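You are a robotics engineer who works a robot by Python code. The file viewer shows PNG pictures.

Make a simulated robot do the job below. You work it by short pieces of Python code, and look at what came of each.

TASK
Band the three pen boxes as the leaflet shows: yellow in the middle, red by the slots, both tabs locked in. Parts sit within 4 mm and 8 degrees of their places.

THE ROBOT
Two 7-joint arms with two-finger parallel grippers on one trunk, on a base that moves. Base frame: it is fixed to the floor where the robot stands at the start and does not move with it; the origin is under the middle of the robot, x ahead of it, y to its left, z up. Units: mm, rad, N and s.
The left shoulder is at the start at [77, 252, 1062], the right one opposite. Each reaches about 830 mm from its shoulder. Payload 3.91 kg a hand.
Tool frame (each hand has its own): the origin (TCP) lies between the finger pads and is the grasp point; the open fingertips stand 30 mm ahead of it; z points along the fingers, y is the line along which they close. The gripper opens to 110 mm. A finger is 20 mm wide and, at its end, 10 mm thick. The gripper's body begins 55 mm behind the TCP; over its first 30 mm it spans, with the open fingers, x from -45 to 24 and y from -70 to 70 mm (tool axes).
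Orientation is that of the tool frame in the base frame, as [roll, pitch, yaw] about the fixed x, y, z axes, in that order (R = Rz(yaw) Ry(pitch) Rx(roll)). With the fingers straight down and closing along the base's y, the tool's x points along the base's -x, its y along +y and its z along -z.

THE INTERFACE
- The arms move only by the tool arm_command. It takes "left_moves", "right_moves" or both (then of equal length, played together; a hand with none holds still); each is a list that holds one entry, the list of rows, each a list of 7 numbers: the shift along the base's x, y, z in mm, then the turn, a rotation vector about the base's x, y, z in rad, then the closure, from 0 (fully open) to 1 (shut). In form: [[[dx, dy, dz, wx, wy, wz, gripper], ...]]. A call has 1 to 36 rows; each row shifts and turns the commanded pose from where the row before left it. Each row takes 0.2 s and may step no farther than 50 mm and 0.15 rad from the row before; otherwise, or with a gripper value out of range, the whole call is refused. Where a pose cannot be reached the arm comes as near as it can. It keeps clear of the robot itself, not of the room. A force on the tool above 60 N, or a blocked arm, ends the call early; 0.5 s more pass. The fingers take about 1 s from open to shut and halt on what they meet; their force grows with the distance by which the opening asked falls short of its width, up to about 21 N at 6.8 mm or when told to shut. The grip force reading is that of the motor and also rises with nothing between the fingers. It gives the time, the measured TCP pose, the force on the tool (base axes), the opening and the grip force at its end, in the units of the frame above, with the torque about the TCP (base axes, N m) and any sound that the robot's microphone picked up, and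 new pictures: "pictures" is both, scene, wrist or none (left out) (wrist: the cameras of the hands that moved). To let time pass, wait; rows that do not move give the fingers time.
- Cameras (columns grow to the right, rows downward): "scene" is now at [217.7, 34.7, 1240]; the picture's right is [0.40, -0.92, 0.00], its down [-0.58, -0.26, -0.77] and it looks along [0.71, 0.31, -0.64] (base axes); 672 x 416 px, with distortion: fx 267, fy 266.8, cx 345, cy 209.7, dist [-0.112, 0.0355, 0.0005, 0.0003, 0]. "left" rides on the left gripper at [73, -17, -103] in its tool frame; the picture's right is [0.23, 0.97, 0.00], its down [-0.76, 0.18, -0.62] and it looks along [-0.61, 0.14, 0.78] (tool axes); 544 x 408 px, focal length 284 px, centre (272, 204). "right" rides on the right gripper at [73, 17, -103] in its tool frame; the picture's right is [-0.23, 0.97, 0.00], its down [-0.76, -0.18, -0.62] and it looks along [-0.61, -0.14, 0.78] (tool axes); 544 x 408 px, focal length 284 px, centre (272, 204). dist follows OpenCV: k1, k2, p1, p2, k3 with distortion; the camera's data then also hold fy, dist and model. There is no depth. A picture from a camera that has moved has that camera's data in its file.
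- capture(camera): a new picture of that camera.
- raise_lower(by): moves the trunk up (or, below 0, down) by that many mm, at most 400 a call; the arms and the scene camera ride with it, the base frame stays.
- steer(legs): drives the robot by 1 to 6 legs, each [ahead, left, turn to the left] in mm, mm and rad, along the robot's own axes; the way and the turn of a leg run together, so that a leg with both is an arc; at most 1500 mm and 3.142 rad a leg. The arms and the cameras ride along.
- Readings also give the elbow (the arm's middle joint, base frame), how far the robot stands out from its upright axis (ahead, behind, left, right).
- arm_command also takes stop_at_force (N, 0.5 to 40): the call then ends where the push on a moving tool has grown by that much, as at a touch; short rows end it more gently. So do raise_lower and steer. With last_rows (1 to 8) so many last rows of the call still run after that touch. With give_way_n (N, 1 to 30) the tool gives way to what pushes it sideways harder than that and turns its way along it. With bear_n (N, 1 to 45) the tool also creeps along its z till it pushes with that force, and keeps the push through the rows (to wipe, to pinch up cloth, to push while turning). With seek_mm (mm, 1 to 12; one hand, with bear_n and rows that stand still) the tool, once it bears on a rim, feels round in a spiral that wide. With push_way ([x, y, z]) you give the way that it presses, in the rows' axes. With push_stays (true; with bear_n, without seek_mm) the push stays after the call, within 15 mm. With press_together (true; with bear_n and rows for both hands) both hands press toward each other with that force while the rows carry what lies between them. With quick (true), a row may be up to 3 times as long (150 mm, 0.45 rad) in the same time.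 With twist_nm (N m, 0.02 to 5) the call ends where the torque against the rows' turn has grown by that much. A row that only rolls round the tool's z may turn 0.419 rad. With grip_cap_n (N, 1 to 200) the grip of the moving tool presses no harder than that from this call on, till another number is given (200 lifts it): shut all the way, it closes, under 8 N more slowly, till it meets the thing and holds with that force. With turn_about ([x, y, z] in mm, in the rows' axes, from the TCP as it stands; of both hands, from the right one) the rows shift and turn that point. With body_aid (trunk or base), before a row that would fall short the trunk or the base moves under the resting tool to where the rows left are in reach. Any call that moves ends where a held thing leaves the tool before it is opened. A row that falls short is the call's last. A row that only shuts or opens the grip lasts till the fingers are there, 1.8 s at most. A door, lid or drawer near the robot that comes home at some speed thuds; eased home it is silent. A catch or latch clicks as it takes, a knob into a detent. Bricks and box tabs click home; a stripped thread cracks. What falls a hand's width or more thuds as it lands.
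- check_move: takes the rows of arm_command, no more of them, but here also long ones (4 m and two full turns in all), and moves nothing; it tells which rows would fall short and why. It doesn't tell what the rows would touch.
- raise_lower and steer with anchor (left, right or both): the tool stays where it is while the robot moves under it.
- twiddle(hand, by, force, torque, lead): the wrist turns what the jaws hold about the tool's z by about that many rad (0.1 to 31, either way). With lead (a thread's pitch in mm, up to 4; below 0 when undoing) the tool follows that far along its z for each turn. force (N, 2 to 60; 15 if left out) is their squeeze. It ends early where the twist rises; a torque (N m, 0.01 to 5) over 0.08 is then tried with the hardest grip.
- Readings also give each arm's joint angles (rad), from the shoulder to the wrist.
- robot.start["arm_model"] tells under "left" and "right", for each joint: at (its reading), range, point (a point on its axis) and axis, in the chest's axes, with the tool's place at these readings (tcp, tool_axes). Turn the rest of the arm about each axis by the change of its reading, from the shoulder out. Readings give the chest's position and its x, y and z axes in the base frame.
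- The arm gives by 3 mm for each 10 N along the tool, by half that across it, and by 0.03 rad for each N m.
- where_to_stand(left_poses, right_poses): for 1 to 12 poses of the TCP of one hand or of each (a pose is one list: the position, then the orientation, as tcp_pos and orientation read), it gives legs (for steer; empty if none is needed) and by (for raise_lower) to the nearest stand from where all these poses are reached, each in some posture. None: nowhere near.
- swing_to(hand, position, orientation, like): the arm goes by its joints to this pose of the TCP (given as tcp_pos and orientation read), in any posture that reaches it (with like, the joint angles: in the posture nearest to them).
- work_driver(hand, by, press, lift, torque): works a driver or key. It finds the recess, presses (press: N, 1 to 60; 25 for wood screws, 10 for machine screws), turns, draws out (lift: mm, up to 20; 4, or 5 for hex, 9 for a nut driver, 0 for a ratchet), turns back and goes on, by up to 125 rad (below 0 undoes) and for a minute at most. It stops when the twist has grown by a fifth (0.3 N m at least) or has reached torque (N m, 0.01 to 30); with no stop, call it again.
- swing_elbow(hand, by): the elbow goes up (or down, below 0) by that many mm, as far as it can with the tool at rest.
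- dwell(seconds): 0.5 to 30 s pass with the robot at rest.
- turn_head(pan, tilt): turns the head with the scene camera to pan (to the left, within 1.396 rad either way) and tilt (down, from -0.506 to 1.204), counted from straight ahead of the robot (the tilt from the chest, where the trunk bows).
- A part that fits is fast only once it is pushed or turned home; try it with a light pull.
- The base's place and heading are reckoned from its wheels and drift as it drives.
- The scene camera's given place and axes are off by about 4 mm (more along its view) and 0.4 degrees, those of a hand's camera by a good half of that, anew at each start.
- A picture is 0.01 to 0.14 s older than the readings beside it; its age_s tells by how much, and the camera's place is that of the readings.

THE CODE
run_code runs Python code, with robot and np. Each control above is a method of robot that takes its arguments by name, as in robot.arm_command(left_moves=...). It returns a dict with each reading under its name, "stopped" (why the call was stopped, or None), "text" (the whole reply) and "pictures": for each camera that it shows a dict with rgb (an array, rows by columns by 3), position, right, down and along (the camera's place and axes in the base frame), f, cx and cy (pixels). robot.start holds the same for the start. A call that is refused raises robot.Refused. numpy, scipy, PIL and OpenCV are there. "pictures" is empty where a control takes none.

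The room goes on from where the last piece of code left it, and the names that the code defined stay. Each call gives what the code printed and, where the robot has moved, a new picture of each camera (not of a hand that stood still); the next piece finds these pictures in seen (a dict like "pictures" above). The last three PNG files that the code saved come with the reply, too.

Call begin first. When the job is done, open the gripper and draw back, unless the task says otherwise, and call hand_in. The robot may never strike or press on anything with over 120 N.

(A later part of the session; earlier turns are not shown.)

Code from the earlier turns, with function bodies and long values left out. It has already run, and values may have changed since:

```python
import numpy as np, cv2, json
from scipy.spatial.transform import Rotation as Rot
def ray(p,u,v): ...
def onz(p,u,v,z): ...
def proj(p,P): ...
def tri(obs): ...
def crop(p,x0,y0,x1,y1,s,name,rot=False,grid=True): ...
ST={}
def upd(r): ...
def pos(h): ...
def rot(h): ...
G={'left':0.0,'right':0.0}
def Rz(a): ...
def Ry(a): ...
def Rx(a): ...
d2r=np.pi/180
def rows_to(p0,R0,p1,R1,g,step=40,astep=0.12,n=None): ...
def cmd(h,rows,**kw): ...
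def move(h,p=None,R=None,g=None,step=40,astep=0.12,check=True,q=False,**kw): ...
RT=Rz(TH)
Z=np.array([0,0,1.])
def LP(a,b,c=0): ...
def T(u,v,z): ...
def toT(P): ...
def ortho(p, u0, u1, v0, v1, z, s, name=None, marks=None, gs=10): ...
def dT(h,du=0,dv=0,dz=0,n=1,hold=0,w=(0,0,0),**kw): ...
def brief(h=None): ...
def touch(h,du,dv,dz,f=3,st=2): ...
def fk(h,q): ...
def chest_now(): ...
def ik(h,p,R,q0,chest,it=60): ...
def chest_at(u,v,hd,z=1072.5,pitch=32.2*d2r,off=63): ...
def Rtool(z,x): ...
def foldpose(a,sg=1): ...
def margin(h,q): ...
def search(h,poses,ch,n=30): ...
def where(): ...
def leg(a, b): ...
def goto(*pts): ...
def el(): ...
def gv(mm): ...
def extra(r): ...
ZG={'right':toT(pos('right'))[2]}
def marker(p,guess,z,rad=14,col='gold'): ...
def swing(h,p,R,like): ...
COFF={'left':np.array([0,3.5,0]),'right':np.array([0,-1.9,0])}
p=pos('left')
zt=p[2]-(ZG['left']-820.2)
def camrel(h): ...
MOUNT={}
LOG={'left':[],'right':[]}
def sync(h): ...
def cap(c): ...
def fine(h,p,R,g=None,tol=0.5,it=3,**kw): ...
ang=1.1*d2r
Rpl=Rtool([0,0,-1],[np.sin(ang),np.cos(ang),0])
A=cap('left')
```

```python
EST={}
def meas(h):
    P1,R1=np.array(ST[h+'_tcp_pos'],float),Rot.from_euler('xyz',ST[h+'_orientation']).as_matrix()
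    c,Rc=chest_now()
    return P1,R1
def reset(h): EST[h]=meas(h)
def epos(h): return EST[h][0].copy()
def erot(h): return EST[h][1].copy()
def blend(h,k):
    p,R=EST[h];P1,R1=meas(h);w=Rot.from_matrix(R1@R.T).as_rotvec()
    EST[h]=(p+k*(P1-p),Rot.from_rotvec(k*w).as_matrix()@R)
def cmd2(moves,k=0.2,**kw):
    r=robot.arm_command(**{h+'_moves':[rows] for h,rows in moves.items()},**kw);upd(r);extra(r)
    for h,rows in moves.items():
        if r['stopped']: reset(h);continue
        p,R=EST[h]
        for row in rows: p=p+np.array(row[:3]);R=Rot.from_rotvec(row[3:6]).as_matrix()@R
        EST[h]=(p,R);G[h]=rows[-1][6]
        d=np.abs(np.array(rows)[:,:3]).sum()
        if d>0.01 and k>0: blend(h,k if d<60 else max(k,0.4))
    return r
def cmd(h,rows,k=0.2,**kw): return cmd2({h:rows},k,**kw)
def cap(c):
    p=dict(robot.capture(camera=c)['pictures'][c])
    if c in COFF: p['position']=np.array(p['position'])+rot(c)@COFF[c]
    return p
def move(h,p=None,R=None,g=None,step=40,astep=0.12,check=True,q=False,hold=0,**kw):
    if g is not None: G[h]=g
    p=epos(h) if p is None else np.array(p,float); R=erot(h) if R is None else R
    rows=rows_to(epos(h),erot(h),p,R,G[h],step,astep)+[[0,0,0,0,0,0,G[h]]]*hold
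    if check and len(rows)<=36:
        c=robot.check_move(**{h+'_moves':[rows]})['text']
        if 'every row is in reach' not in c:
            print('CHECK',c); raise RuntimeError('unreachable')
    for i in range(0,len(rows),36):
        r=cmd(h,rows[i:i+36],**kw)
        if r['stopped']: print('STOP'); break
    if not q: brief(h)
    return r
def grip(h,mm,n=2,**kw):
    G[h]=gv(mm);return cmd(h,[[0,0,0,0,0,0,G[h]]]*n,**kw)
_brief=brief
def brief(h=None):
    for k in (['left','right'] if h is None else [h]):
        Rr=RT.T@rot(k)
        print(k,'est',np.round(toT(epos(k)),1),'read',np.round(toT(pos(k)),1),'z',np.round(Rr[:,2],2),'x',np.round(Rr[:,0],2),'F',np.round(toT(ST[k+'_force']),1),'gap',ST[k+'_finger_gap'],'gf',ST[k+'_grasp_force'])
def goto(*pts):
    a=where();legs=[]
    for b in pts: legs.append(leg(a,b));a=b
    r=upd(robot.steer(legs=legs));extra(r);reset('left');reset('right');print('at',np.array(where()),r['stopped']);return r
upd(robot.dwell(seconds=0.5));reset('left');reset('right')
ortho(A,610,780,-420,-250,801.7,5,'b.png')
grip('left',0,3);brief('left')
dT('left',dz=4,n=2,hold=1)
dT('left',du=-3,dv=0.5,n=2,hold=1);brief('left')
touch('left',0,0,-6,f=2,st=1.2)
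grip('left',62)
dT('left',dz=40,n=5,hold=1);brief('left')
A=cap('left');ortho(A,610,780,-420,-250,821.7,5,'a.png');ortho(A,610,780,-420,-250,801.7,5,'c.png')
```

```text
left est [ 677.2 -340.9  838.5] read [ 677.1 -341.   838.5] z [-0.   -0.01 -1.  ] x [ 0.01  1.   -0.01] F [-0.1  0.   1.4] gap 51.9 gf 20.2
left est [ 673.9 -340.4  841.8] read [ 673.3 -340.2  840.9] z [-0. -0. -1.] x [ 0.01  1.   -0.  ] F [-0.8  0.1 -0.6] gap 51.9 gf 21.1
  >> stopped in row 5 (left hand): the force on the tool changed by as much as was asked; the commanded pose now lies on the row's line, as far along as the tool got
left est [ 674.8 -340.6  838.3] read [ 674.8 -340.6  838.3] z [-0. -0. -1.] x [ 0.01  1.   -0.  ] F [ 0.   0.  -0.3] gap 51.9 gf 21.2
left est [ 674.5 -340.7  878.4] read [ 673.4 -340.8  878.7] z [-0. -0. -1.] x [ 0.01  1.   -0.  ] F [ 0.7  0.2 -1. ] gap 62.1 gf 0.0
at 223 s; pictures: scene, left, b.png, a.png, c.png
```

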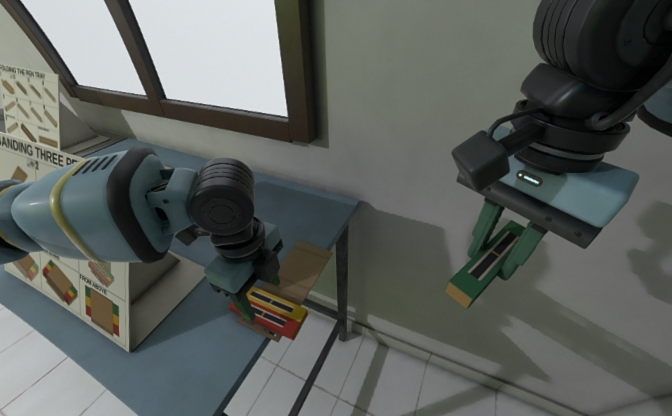

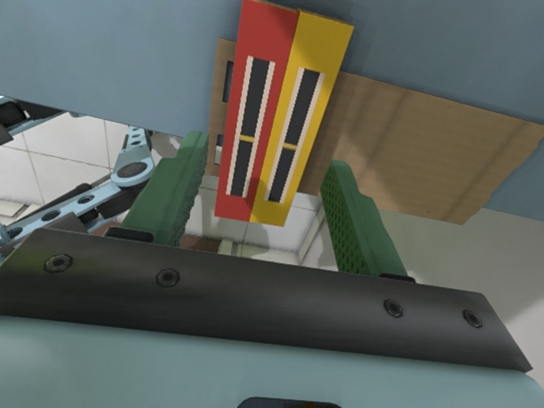

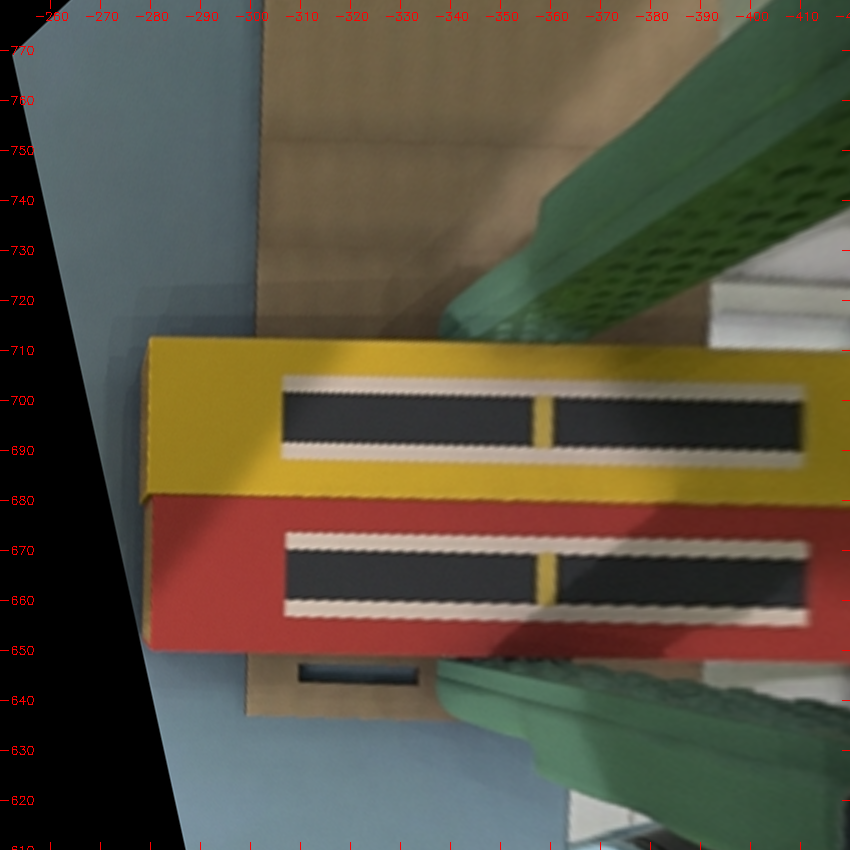

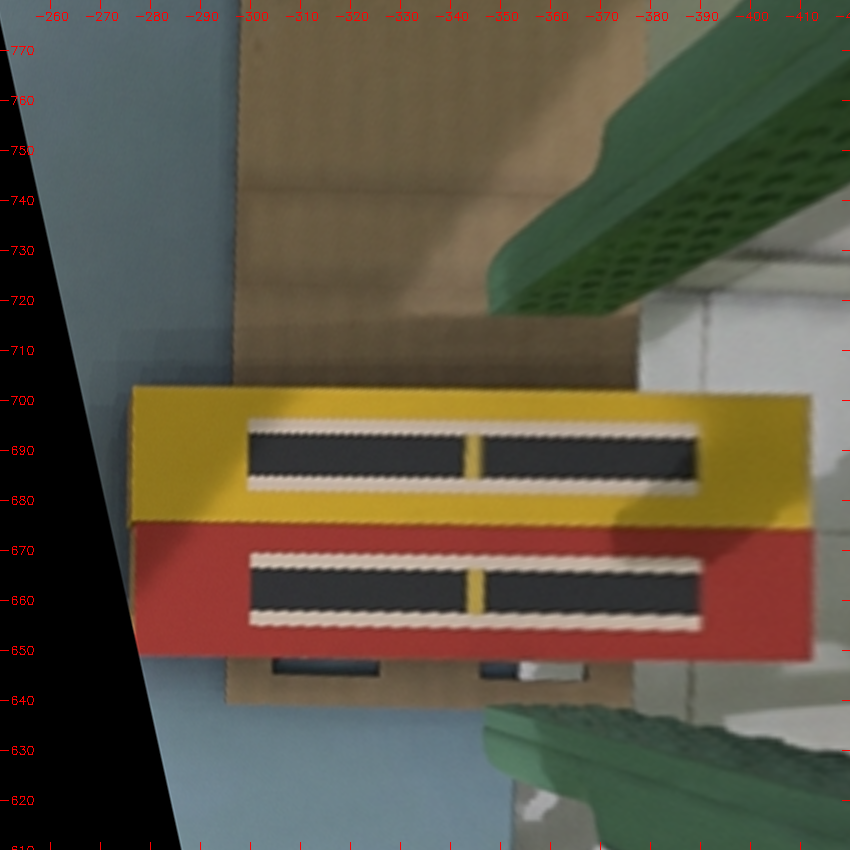

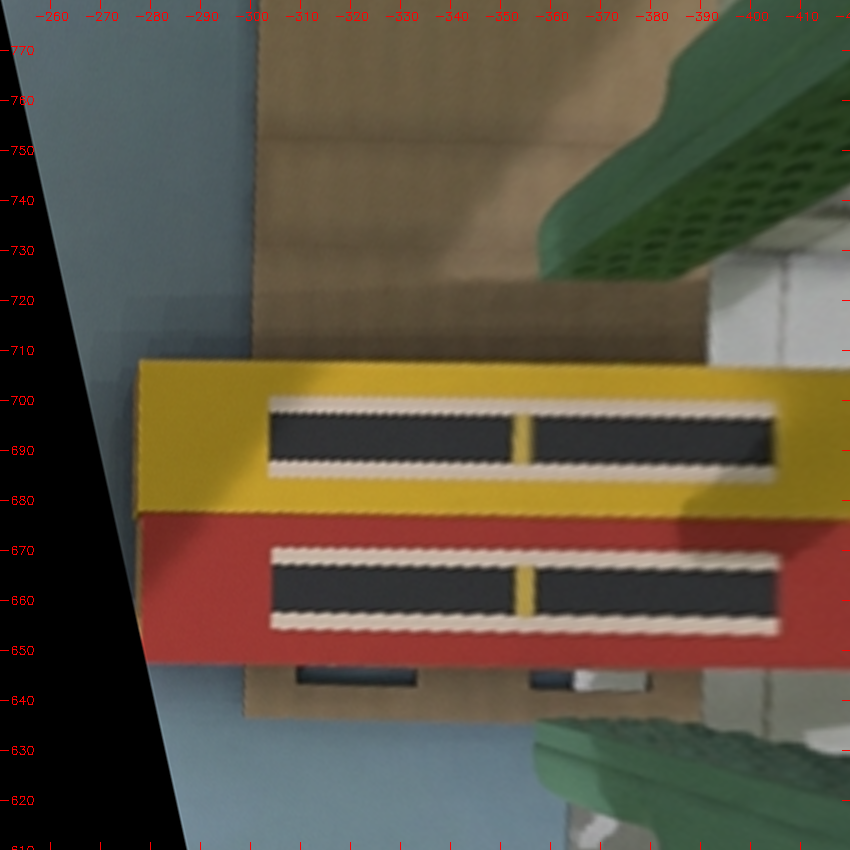

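```python
move('left',T(640,-335,930))
move('left',T(500,-290,960),Rtool([0,0,-1],[-0.7,0.7,0]));el()
ang=1.1*d2r;Rpl=Rtool([0,0,-1],[np.sin(ang),np.cos(ang),0])
move('right',T(760,-450,950),Rpl,step=30);el()
move('right',T(735,-343,880),Rpl,step=25);el()
move('right',T(733,-343,848),Rpl,step=10,hold=2);el();print(ST['right_joint angles'])
A=cap('right');p=pos('right');zt=p[2]-(ZG['right']-820.2)
ortho(A,620,780,-420,-250,821.7,5,'a.png',marks=[toT(p)])
ortho(A,620,780,-420,-250,zt,5,'b.png',marks=[toT(p)])
```

```text
left est [ 639.6 -334.3  930.3] read [ 639.  -333.4  930.8] z [-0.   -0.01 -1.  ] x [ 0.01  1.   -0.01] F [-0.6 -0.3  0.7] gap 62.1 gf 0.0
left est [ 499.9 -290.2  959.6] read [ 499.8 -290.6  959.1] z [ 0.  0. -1.] x [-0.7   0.71  0.  ] F [-0.5 -1.  -0.2] gap 62.1 gf 0.0
elbows L [ 309.   -50.9 1120.2] R [ 749.97 -944.4  1196.4 ]
right est [ 759.6 -449.4  949.4] read [ 758.9 -448.5  948.6] z [ 0. -0. -1.] x [ 0.02  1.   -0.  ] F [-0.2 -0.1 -0.1] gap 25.6 gf 21.3
elbows L [ 311.94  -49.9  1113.1 ] R [ 766.23 -757.12 1163.6 ]
right est [ 735.4 -342.5  880.4] read [ 735.9 -341.7  881.1] z [ 0. -0. -1.] x [ 0.02  1.   -0.  ] F [1.3 0.4 0.6] gap 25.6 gf 21.0
elbows L [ 313.83  -50.58 1115.8 ] R [ 724.58 -648.05 1113.4 ]
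right est [ 732.9 -342.9  848.1] read [ 732.4 -342.3  848.6] z [ 0. -0. -1.] x [ 0.02  1.   -0.  ] F [-0.   0.7  0.7] gap 25.6 gf 20.5
elbows L [ 313.83  -50.58 1115.8 ] R [ 725.52 -645.61 1097.8 ]
[2.246, -0.166, -1.845, 1.131, -1.339, 1.361, 0.093]
at 231 s; pictures: scene, right, left, a.png, b.png
```

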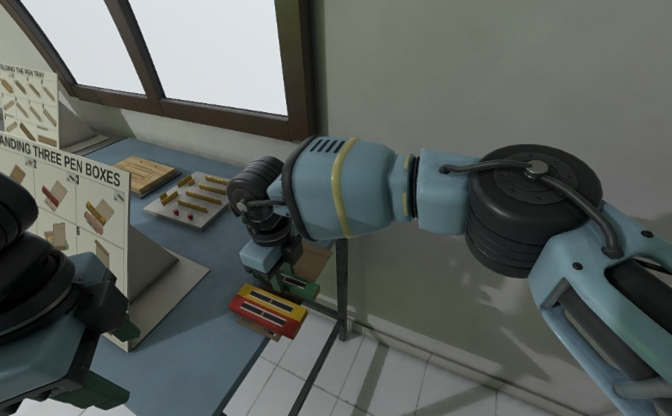

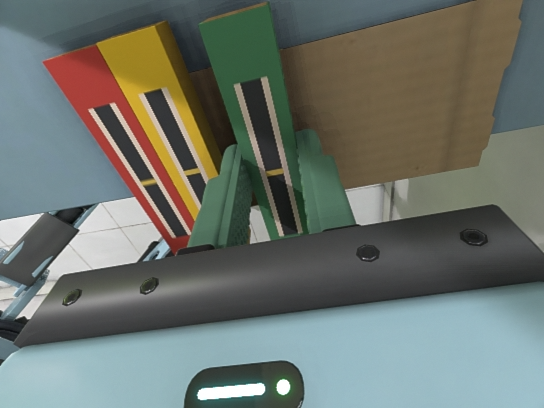

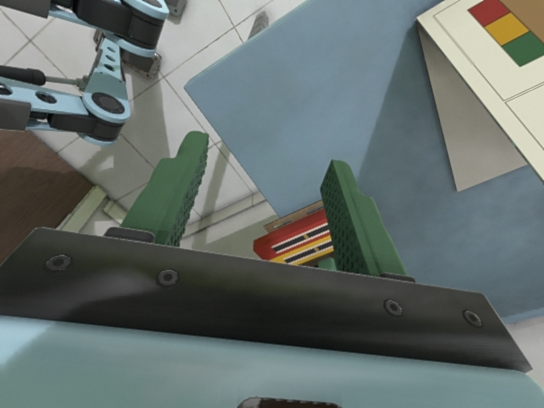

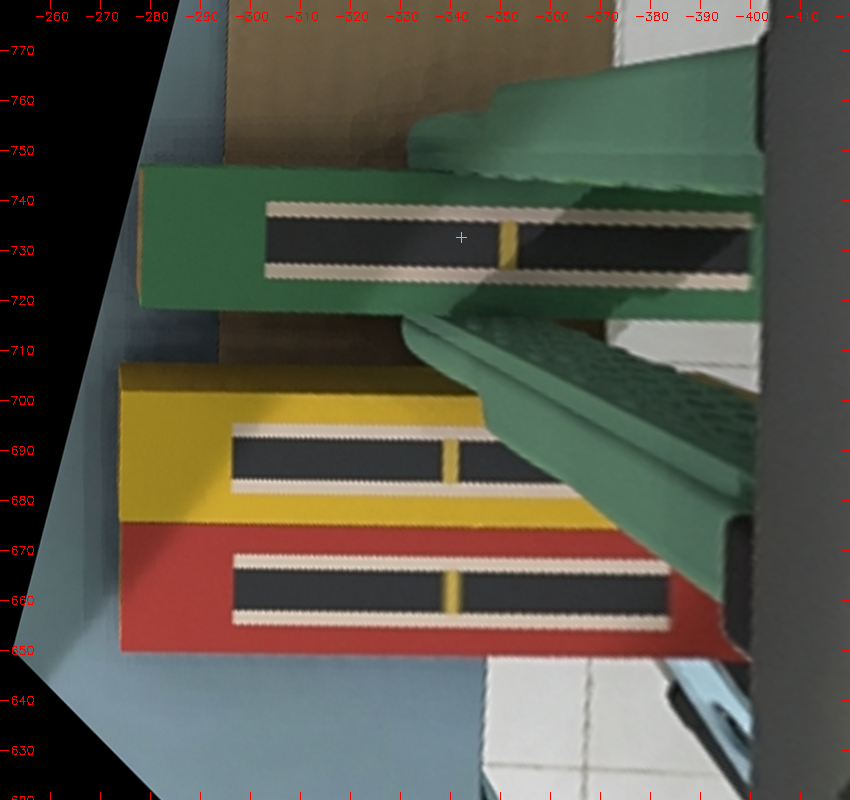

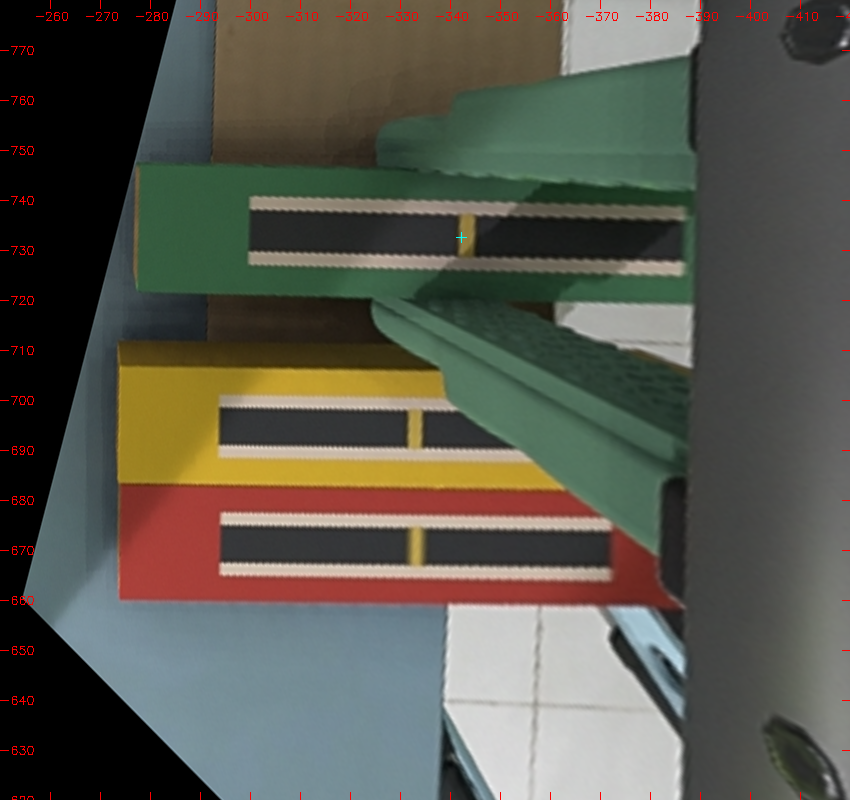

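```python
dT('right',du=-2.5,dv=2.7,dz=-8,n=3,hold=1);brief('right')
touch('right',0,0,-8,f=2,st=1.2)
grip('right',32)
dT('right',dz=38,n=5)
G['right']=0
dT('right',du=-35,dv=3,dz=10,n=4,hold=4);brief('right')
A=cap('right')
ortho(A,620,780,-420,-250,821.7,5,'a.png',marks=[toT(epos('right'))])
ortho(A,620,780,-420,-250,801.7,5,'b.png',marks=[toT(epos('right'))])
```

```text
right est [ 730.5 -340.   840.2] read [ 731.1 -339.4  840.7] z [ 0. -0. -1.] x [ 0.02  1.   -0.  ] F [0.7 0.2 0.2] gap 25.6 gf 21.3
  >> stopped in row 6 (right hand): the force on the tool changed by as much as was asked; the commanded pose now lies on the row's line, as far along as the tool got
right est [ 730.1 -340.   837.1] read [ 730.1 -340.   837.1] z [ 0. -0. -1.] x [ 0.02  1.   -0.  ] F [ 0.6 -0.2  0.2] gap 25.6 gf 20.3
right est [ 695.4 -337.3  884.6] read [ 695.2 -337.8  883.2] z [ 0. -0. -1.] x [ 0.02  1.   -0.  ] F [0.3 0.5 0.4] gap 110.2 gf 0.1
at 238 s; pictures: scene, right, a.png, b.png
```

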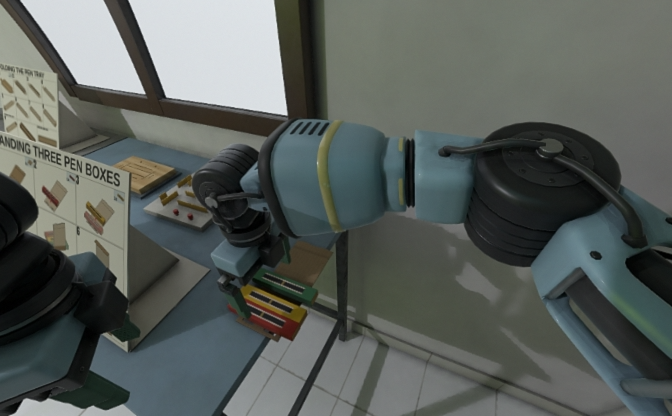

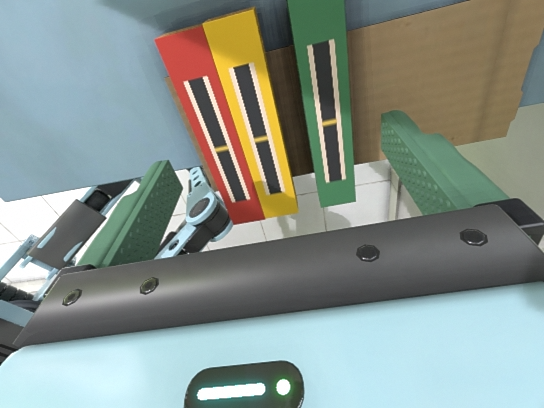

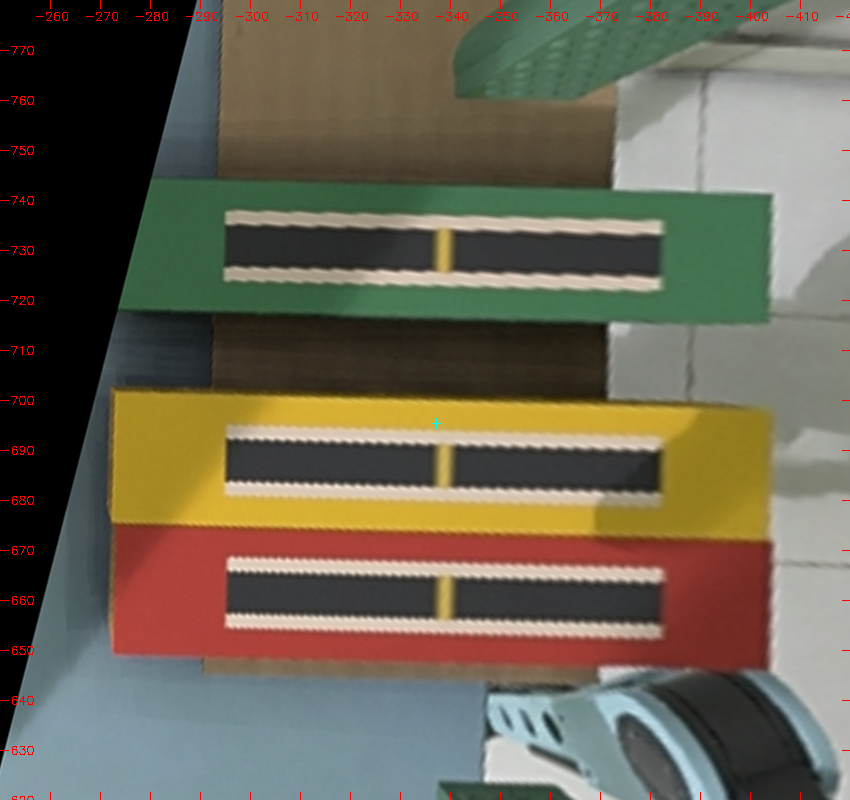

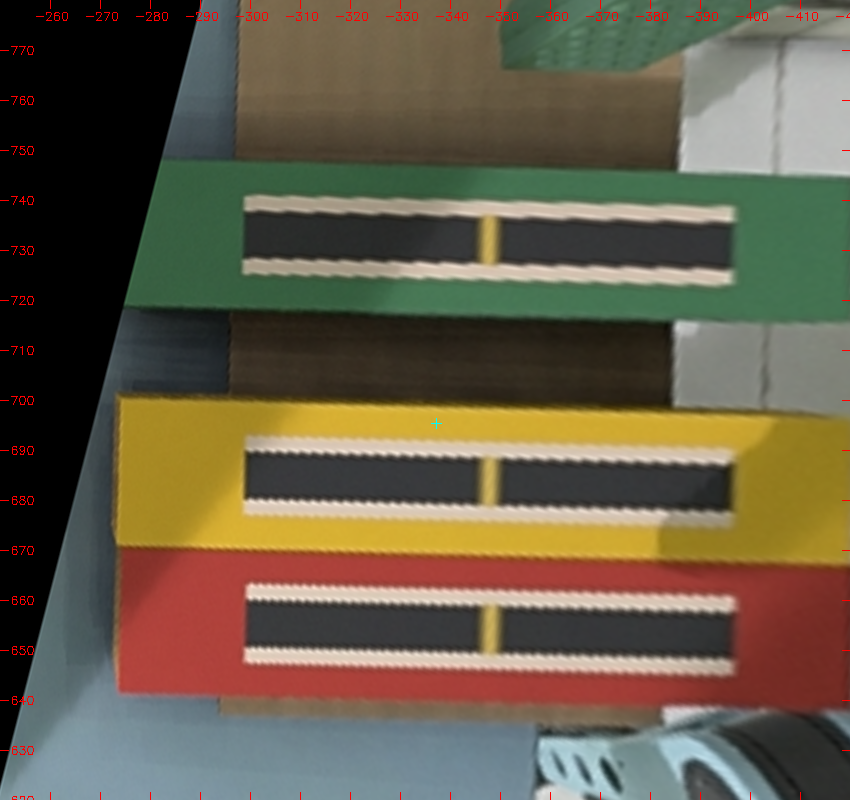

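```python
move('right',T(695.3,-336,837.5),step=8,hold=1,stop_at_force=4)
for gmm in np.arange(106,79,-3.7):
    G['right']=gv(gmm);dT('right',du=-9.0/8,hold=1,k=0)
brief('right')
grip('right',75,2);brief('right')
A=cap('right')
ortho(A,620,780,-420,-250,821.7,5,'b.png',marks=[toT(epos('right'))])
grip('right',92,2)
dT('right',dz=45,n=5);G['right']=0
dT('right',du=-12,dz=15,n=2,hold=3);brief('right')
A=cap('right')
ortho(A,620,780,-420,-250,821.7,5,'a.png')
ortho(A,620,860,-420,-250,801.7,4,'c.png')
```

```text
right est [ 695.  -336.   837.5] read [ 693.9 -336.1  837.4] z [ 0. -0. -1.] x [ 0.02  1.   -0.  ] F [-0.5  0.4 -0.3] gap 110.2 gf 0.0
right est [ 686.  -336.   837.5] read [ 686.  -337.2  837.3] z [-0. -0. -1.] x [ 0.02  1.   -0.  ] F [-1.   0.2 -1. ] gap 80.6 gf 1.1
right est [ 686.  -336.   837.5] read [ 686.  -337.2  837.4] z [-0. -0. -1.] x [ 0.02  1.   -0.  ] F [-0.8  0.1 -0.6] gap 79.5 gf 10.5
right est [ 674.9 -336.   897.2] read [ 676.5 -336.1  897.1] z [-0. -0. -1.] x [ 0.02  1.   -0.  ] F [ 0.3 -0.3  0.2] gap 110.0 gf 0.1
at 253 s; pictures: scene, right, b.png, a.png, c.png
```

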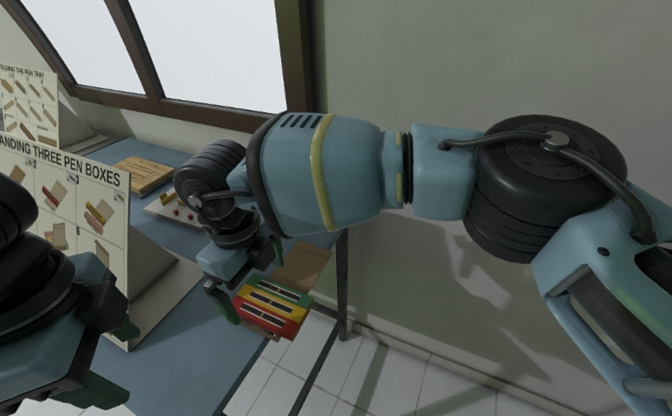

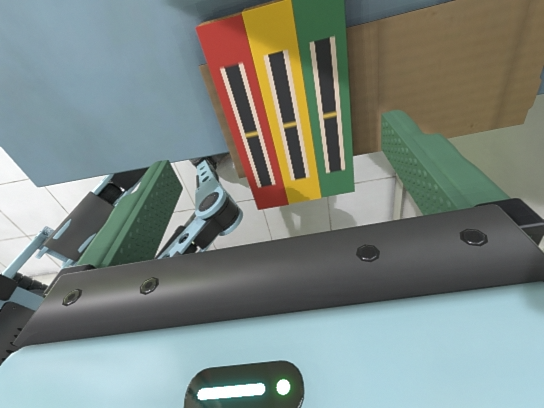

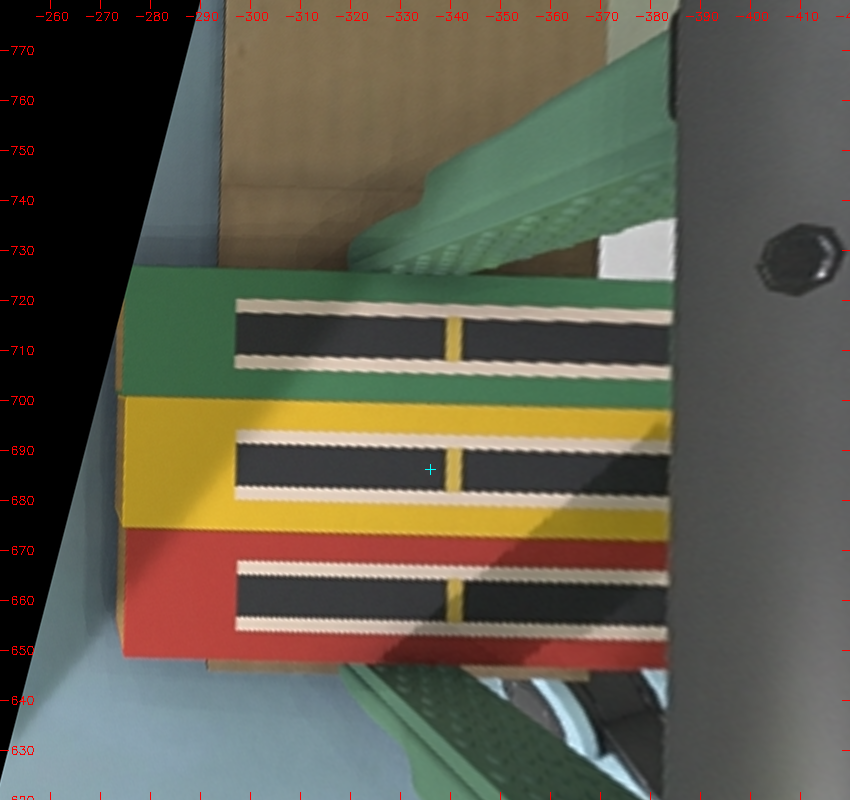

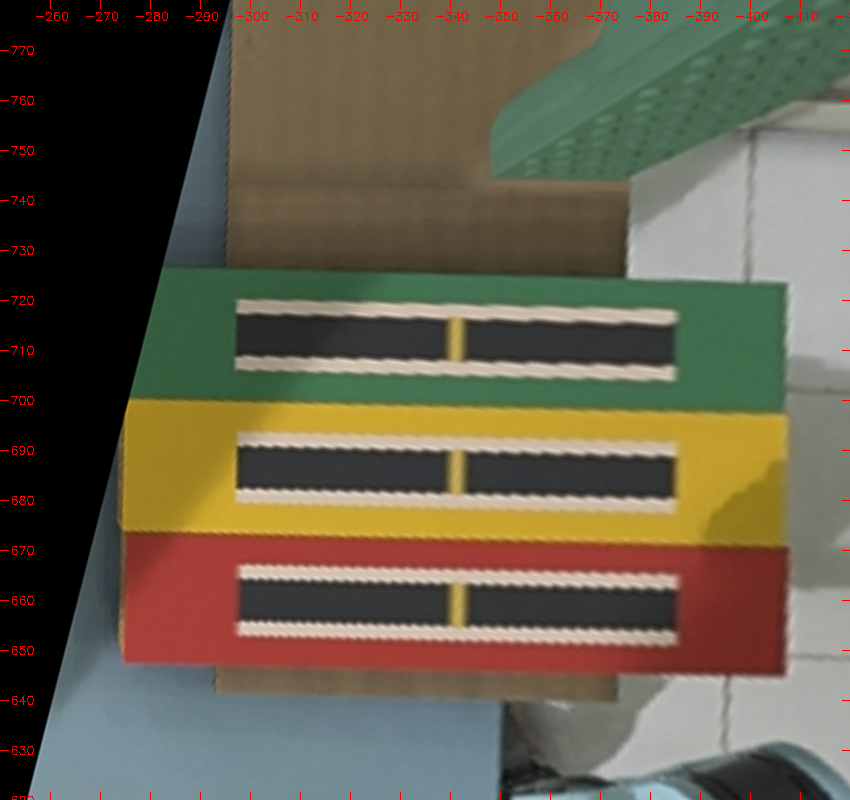

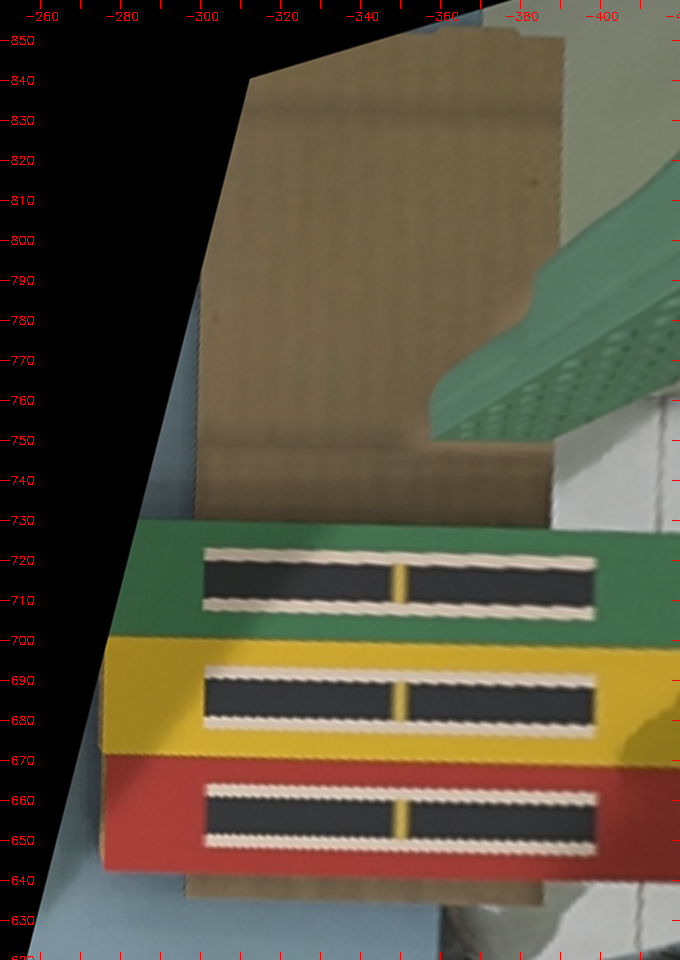

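```python
BA=-1.45*d2r;RB=RT@Rz(BA);H1=T(726.5,-344,0)
def B(s,w,z): return H1+RB@np.array([s,w,0])+Z*z      # s from crease 1 (+ away from slots), w to the left
def toB(P): return RB.T@(np.array(P)-H1)
def RtB(z,x):
    z=RB@np.array(z,float);z/=np.linalg.norm(z);x=RB@np.array(x,float);x-=z*(x@z);x/=np.linalg.norm(x)
    return np.stack([x,np.cross(z,x),z],1)
ZH=801.2
def fp(a1,a,r=55,w=-59,off=0):
    a1*=d2r;a*=d2r
    h2=np.array([21.5*np.cos(a1),ZH+21.5*np.sin(a1)])
    p=h2+r*np.array([np.cos(a),np.sin(a)])+off*np.array([-np.sin(a),np.cos(a)])
    return B(p[0],w,p[1]),RtB([0,1,0],[np.cos(a),0,np.sin(a)])
move('right',T(720,-400,940));move('right',T(760,-500,960));el();print(ST['right_joint angles'])
ch=chest_now()
o=search('right',[fp(0,0,w=-110)]+[fp(min(a,90),a) for a in(0,30,60,90,115,140,165)],ch,40)
for m,Q,E in o[:8]: print(round(m,2),Q[0],Q[4],Q[-1],np.round(E[0]),np.round(E[-1]))
```

```text
right est [ 720.  -400.   939.9] read [ 720.1 -400.   939.8] z [-0.  0. -1.] x [0.02 1.   0.  ] F [-0.1 -0.1 -0.1] gap 110.0 gf 0.1
right est [ 759.7 -499.8  960.1] read [ 759.2 -499.6  960.2] z [-0.  0. -1.] x [0.02 1.   0.  ] F [-0.1  0.2 -0.4] gap 110.0 gf 0.0
elbows L [ 315.21  -52.07 1115.4 ] R [ 773.04 -807.35 1172.  ]
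[2.463, 0.347, -1.742, 1.716, -1.262, 1.475, 0.161]
0.44 [ 1.2   0.61 -1.11  1.67 -0.44  0.26 -0.31] [ 1.67  0.58 -1.64  1.95 -0.99 -0.29 -1.04] [ 1.93  0.42 -2.12  1.98 -1.08 -0.73 -2.12] [ 691. -933.  845.] [ 783. -833.  990.]
0.34 [ 1.12  0.58 -1.    1.67 -0.72  0.3  -0.08] [ 1.81  0.57 -1.81  1.95 -1.1  -0.4  -0.84] [ 2.02  0.36 -2.23  1.98 -1.07 -0.82 -2.04] [ 677. -930.  829.] [ 787. -814. 1015.]
0.24 [ 0.88  0.36 -0.59  1.67 -1.35  0.59  0.31] [ 1.    0.36 -0.81  1.95 -2.04  0.42 -0.46] [ 1.04  0.45 -1.1   1.98 -2.62  0.2  -1.19] [ 612. -893.  775.] [ 649. -897.  798.]
0.07 [ 1.17  0.6  -1.07  1.67  2.6  -0.27  2.92] [ 1.71  0.58 -1.69  1.95  2.11  0.32  2.18] [ 1.96  0.4  -2.16  1.98  2.06  0.76  1.05] [ 686. -932.  840.] [ 785. -827.  999.]
0.05 [ 2.03  0.51 -2.31  1.67 -1.6  -0.78  1.44] [ 2.22  0.37 -2.31  1.95 -1.12 -0.8  -0.49] [ 2.24  0.13 -2.51  1.98 -0.99 -1.11 -1.84] [ 788. -864. 1019.] [ 777. -745. 1081.]
0.05 [ 0.73 -0.33  0.16  1.68 -1.98  1.35  0.23] [ 0.67 -0.19 -0.28  1.95 -2.1   1.05 -0.95] [ 0.63  0.09 -0.58  1.98 -2.06  0.67 -2.15] [ 497. -717.  762.] [ 509. -837.  738.]
0.05 [ 1.41  0.67 -1.41  1.67 -2.7  -0.26  2.09] [ 1.32  0.54 -1.22  1.95 -2.81  0.15  0.57] [ 1.08  0.47 -1.15  1.98 -2.81  0.19 -0.96] [ 725. -934.  887.] [ 660. -899.  807.]
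0.05 [ 1.6   0.67 -1.68  1.67  0.97  0.37 -1.46] [ 1.31  0.54 -1.21  1.95  0.39 -0.15 -2.64] [ 1.32  0.53 -1.42  1.98 -0.67 -0.23 -2.95] [ 750. -925.  925.] [ 708. -897.  852.]
at 255 s; pictures: scene, right
```

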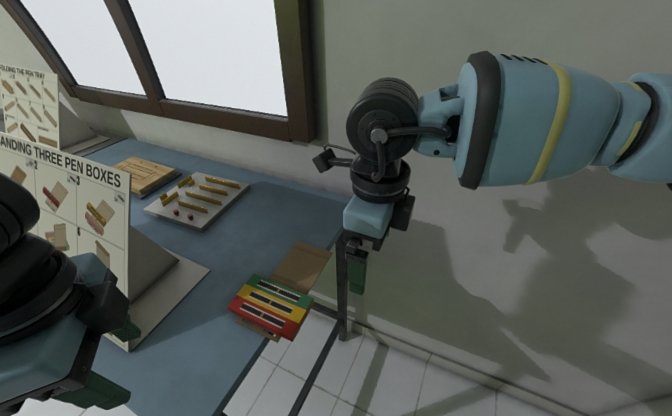

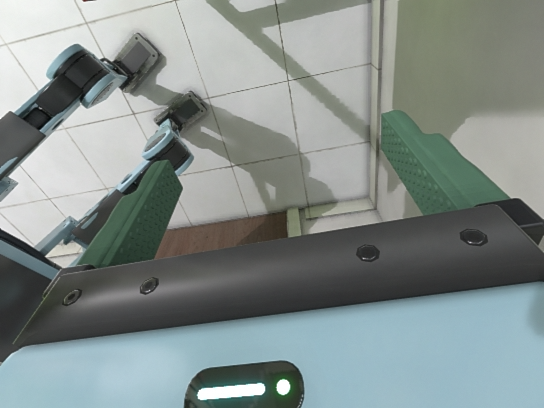

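```python
def path_rows(h,poses,g,step=15,astep=0.1):
    rows=[];p,R=epos(h),erot(h)
    for P,Q in poses: rows+=rows_to(p,R,P,Q,g,step,astep);p,R=P,Q
    return rows
def follow(h,poses,g=None,step=15,astep=0.1,check=True,**kw):
    if g is not None:G[h]=g
    rows=path_rows(h,poses,G[h],step,astep)
    for i in range(0,len(rows),36):
        if check:
            c=robot.check_move(**{h+'_moves':[rows[i:i+36]]})['text']
            if 'every row is in reach' not in c: print('CHECK',c);raise RuntimeError('unreachable')
        r=cmd(h,rows[i:i+36],**kw)
        if r['stopped']:print('STOP');break
    brief(h);return r
P,Q=fp(90,90,w=-160)
move('right',P+Z*40,Q,g=gv(30));el();print(ST['right_joint angles'])
follow('right',[fp(min(a,90),a,w=-160) for a in(90,120,160)],step=30,astep=0.14);el();print(ST['right_joint angles'])
follow('right',[fp(min(a,90),a,w=-160) for a in(120,90,60,30,0)],step=30,astep=0.14);el();print(ST['right_joint angles'])
```

```text
right est [ 722.8 -504.1  918. ] read [ 723.4 -504.3  918.4] z [ 0.02  1.   -0.  ] x [-0.  0.  1.] F [ 0.3 -0.3 -0.3] gap 30.5 gf 0.0
elbows L [ 311.46  -48.53 1111.4 ] R [  704.28 -1000.56   902.1 ]
[1.312, 0.88, -1.161, 2.238, -2.677, 0.117, 0.559]
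right est [ 670.7 -502.9  840.8] read [ 670.5 -503.2  839.8] z [ 0.03  1.   -0.  ] x [-0.94  0.03  0.33] F [-0.7  0.7 -0.1] gap 30.5 gf 0.1
elbows L [ 314.25  -48.11 1111.  ] R [  641.71 -1001.53   838.7 ]
[0.963, 0.784, -1.082, 2.211, -2.74, 0.082, -0.916]
right est [ 798.1 -505.3  800.8] read [ 796.8 -504.3  800.3] z [ 0.02  1.   -0.  ] x [ 1.   -0.02  0.  ] F [ 0.3 -0.5  0.1] gap 30.5 gf 0.1
elbows L [ 312.58  -48.61 1113.  ] R [ 648.31 -967.92  827.2 ]
[0.983, 0.66, -0.841, 1.765, -0.831, 0.394, 0.005]
at 266 s; pictures: scene, right
```

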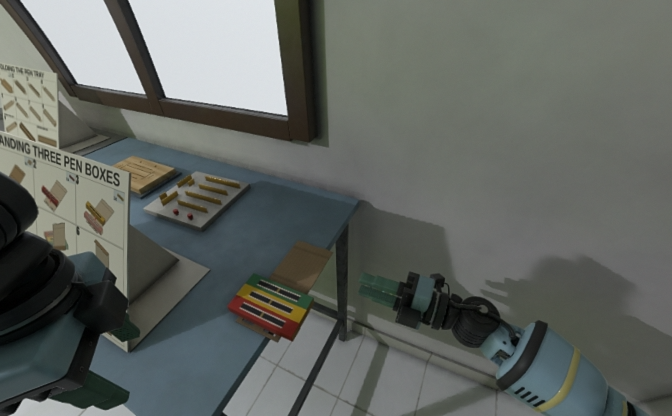

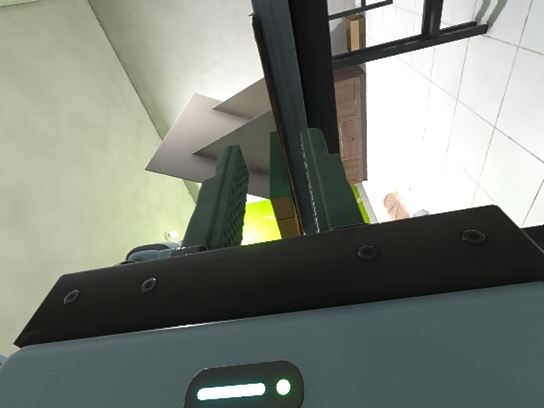

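```python
t=25*d2r;RLh=RtB([np.sin(t),0,-np.cos(t)],[-np.cos(t),0,-np.sin(t)])
move('left',B(-90,10,920),RLh,g=1.0);el()
move('left',B(-46,10,862),RLh,step=15,hold=1);print(ST['left_joint angles'])
move('right',*fp(0,0,w=-90),step=20,hold=2)
A=cap('right');crop(A,170,0,400,240,4,'a.png')
pr=lambda p,P:np.round(proj(p,P),1)
print(pr(A,[B(105,-45,801),B(125,-45,801),B(76,-45,801),B(76,-23,800)]))
Al=cap('left');ortho(Al,620,780,-420,-250,821.7,5,'b.png',marks=[toT(epos('left'))])
```

```text
left est [ 637.1 -332.3  919.4] read [ 637.6 -333.1  918.5] z [ 0.42 -0.01 -0.91] x [-0.91  0.03 -0.42] F [ 0.1 -0.8 -0.7] gap 0.0 gf 16.6
elbows L [ 395.26  -68.76 1092.2 ] R [ 653.94 -968.12  817.8 ]
left est [ 680.7 -333.2  861.6] read [ 680.5 -333.8  860.9] z [ 0.42 -0.01 -0.91] x [-0.91  0.03 -0.42] F [-0.4  0.7  0. ] gap 0.0 gf 16.3
[2.126, 0.796, -1.658, 2.234, 1.126, -1.29, 1.094]
right est [ 800.9 -435.7  800.9] read [ 801.2 -435.3  800.5] z [ 0.02  1.   -0.  ] x [ 1.   -0.02  0.  ] F [-0.3  0.7 -0.1] gap 30.5 gf 0.1
[[262.1  96.4]
 [251.5  54. ]
 [274.7 146.5]
 [275.8 130. ]]
at 271 s; pictures: scene, right, left, a.png, b.png
```

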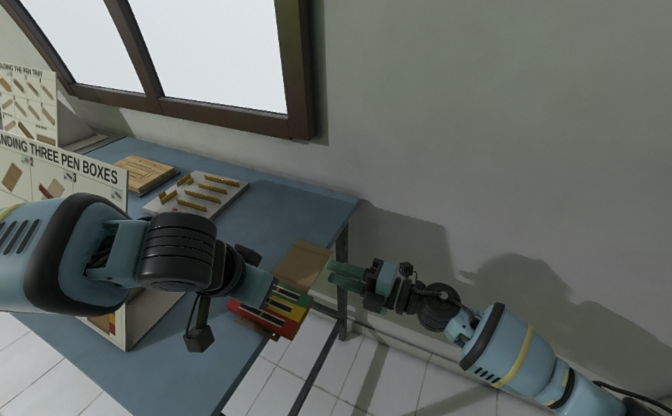

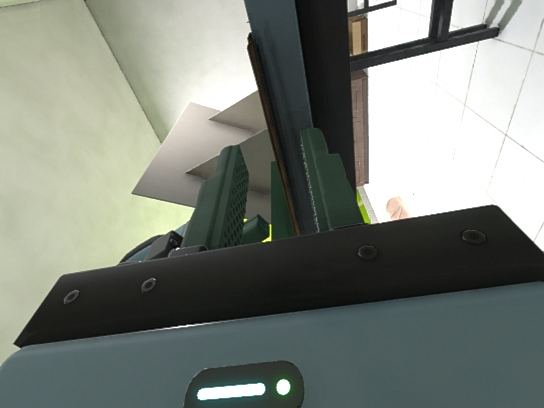

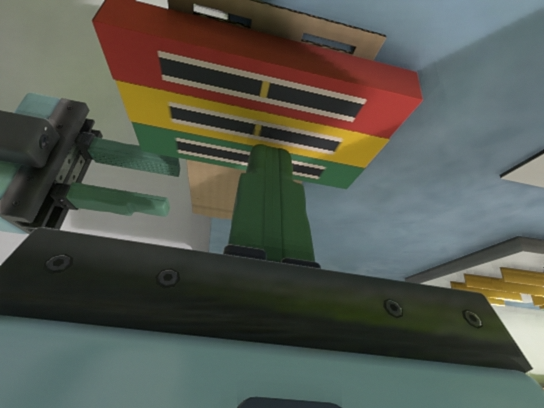

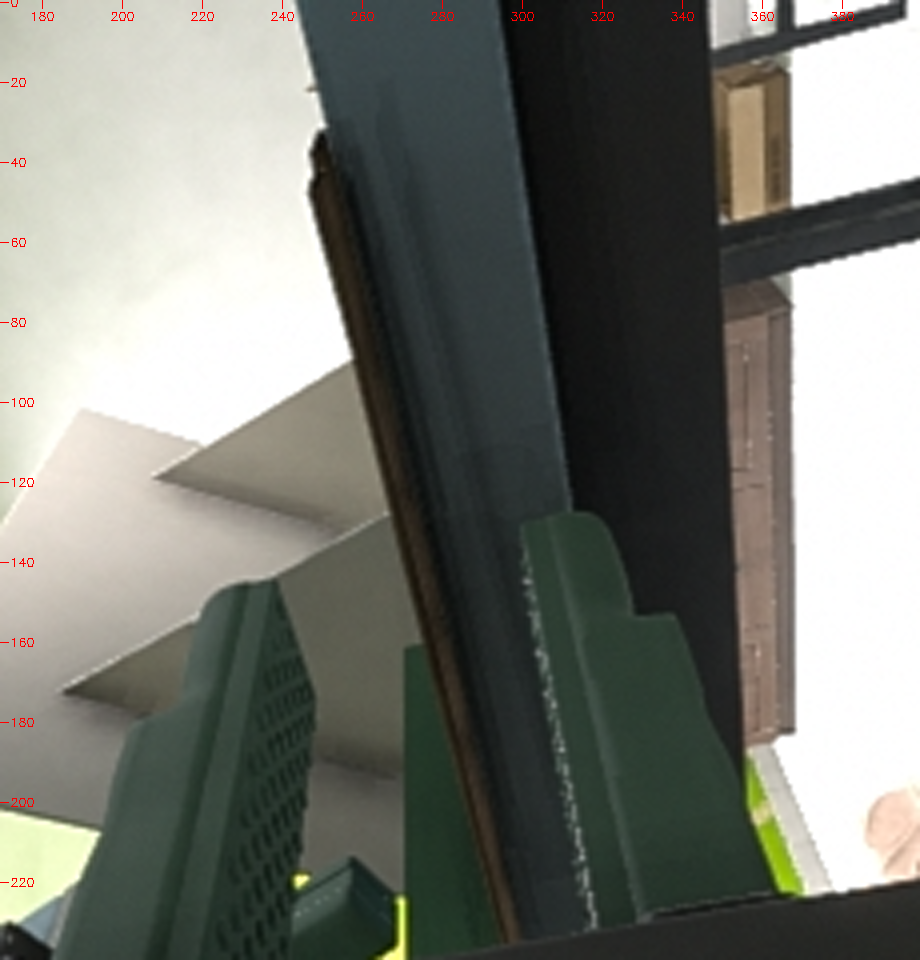

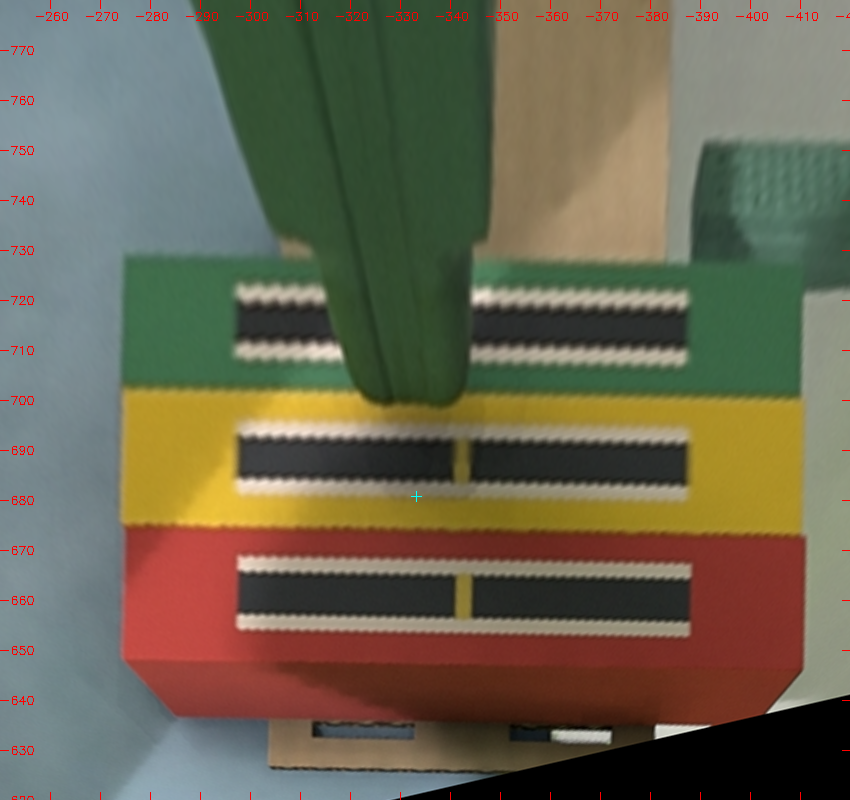

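```python
touch('left',0,0,-14,f=2,st=1.5)
dT('left',dz=-2.0,n=2,hold=3,k=0);brief('left')
move('right',*fp(0,0,w=-60,off=0.5),step=4,hold=1,stop_at_force=3)
grip('right',14);grip('right',5);brief()
A=cap('right');crop(A,170,0,400,240,4,'a.png')
Al=cap('left');crop(Al,60,0,460,260,3,'b.png',rot=True)
```

```text
>> stopped in row 10 (left hand): the force on the tool changed by as much as was asked; the commanded pose now lies on the row's line, as far along as the tool got
left est [ 681.3 -332.9  850.7] read [ 681.3 -332.9  850.7] z [ 0.42 -0.01 -0.91] x [-0.91  0.03 -0.42] F [-0.4 -0.3  0.5] gap 0.0 gf 17.2
left est [ 681.3 -332.9  848.7] read [ 681.3 -332.9  850.5] z [ 0.42 -0.01 -0.91] x [-0.91  0.03 -0.42] F [0.3 0.9 4.6] gap 0.0 gf 17.1
right est [ 801.4 -406.1  801.6] read [ 801.3 -406.9  801.2] z [ 0.02  1.   -0.  ] x [ 1.   -0.02  0.  ] F [-0.4  1.  -1.1] gap 30.5 gf 0.0
left est [ 681.3 -332.9  848.7] read [ 681.3 -332.9  850.5] z [ 0.42 -0.01 -0.91] x [-0.91  0.03 -0.42] F [0.3 0.7 4.5] gap 0.0 gf 16.2
right est [ 801.4 -406.1  801.6] read [ 801.9 -406.7  801.5] z [ 0.02  1.   -0.  ] x [ 1.   -0.02  0.  ] F [-0.3 -0.5  0.4] gap 4.6 gf 0.0
at 278 s; pictures: scene, right, left, a.png, b.png
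```

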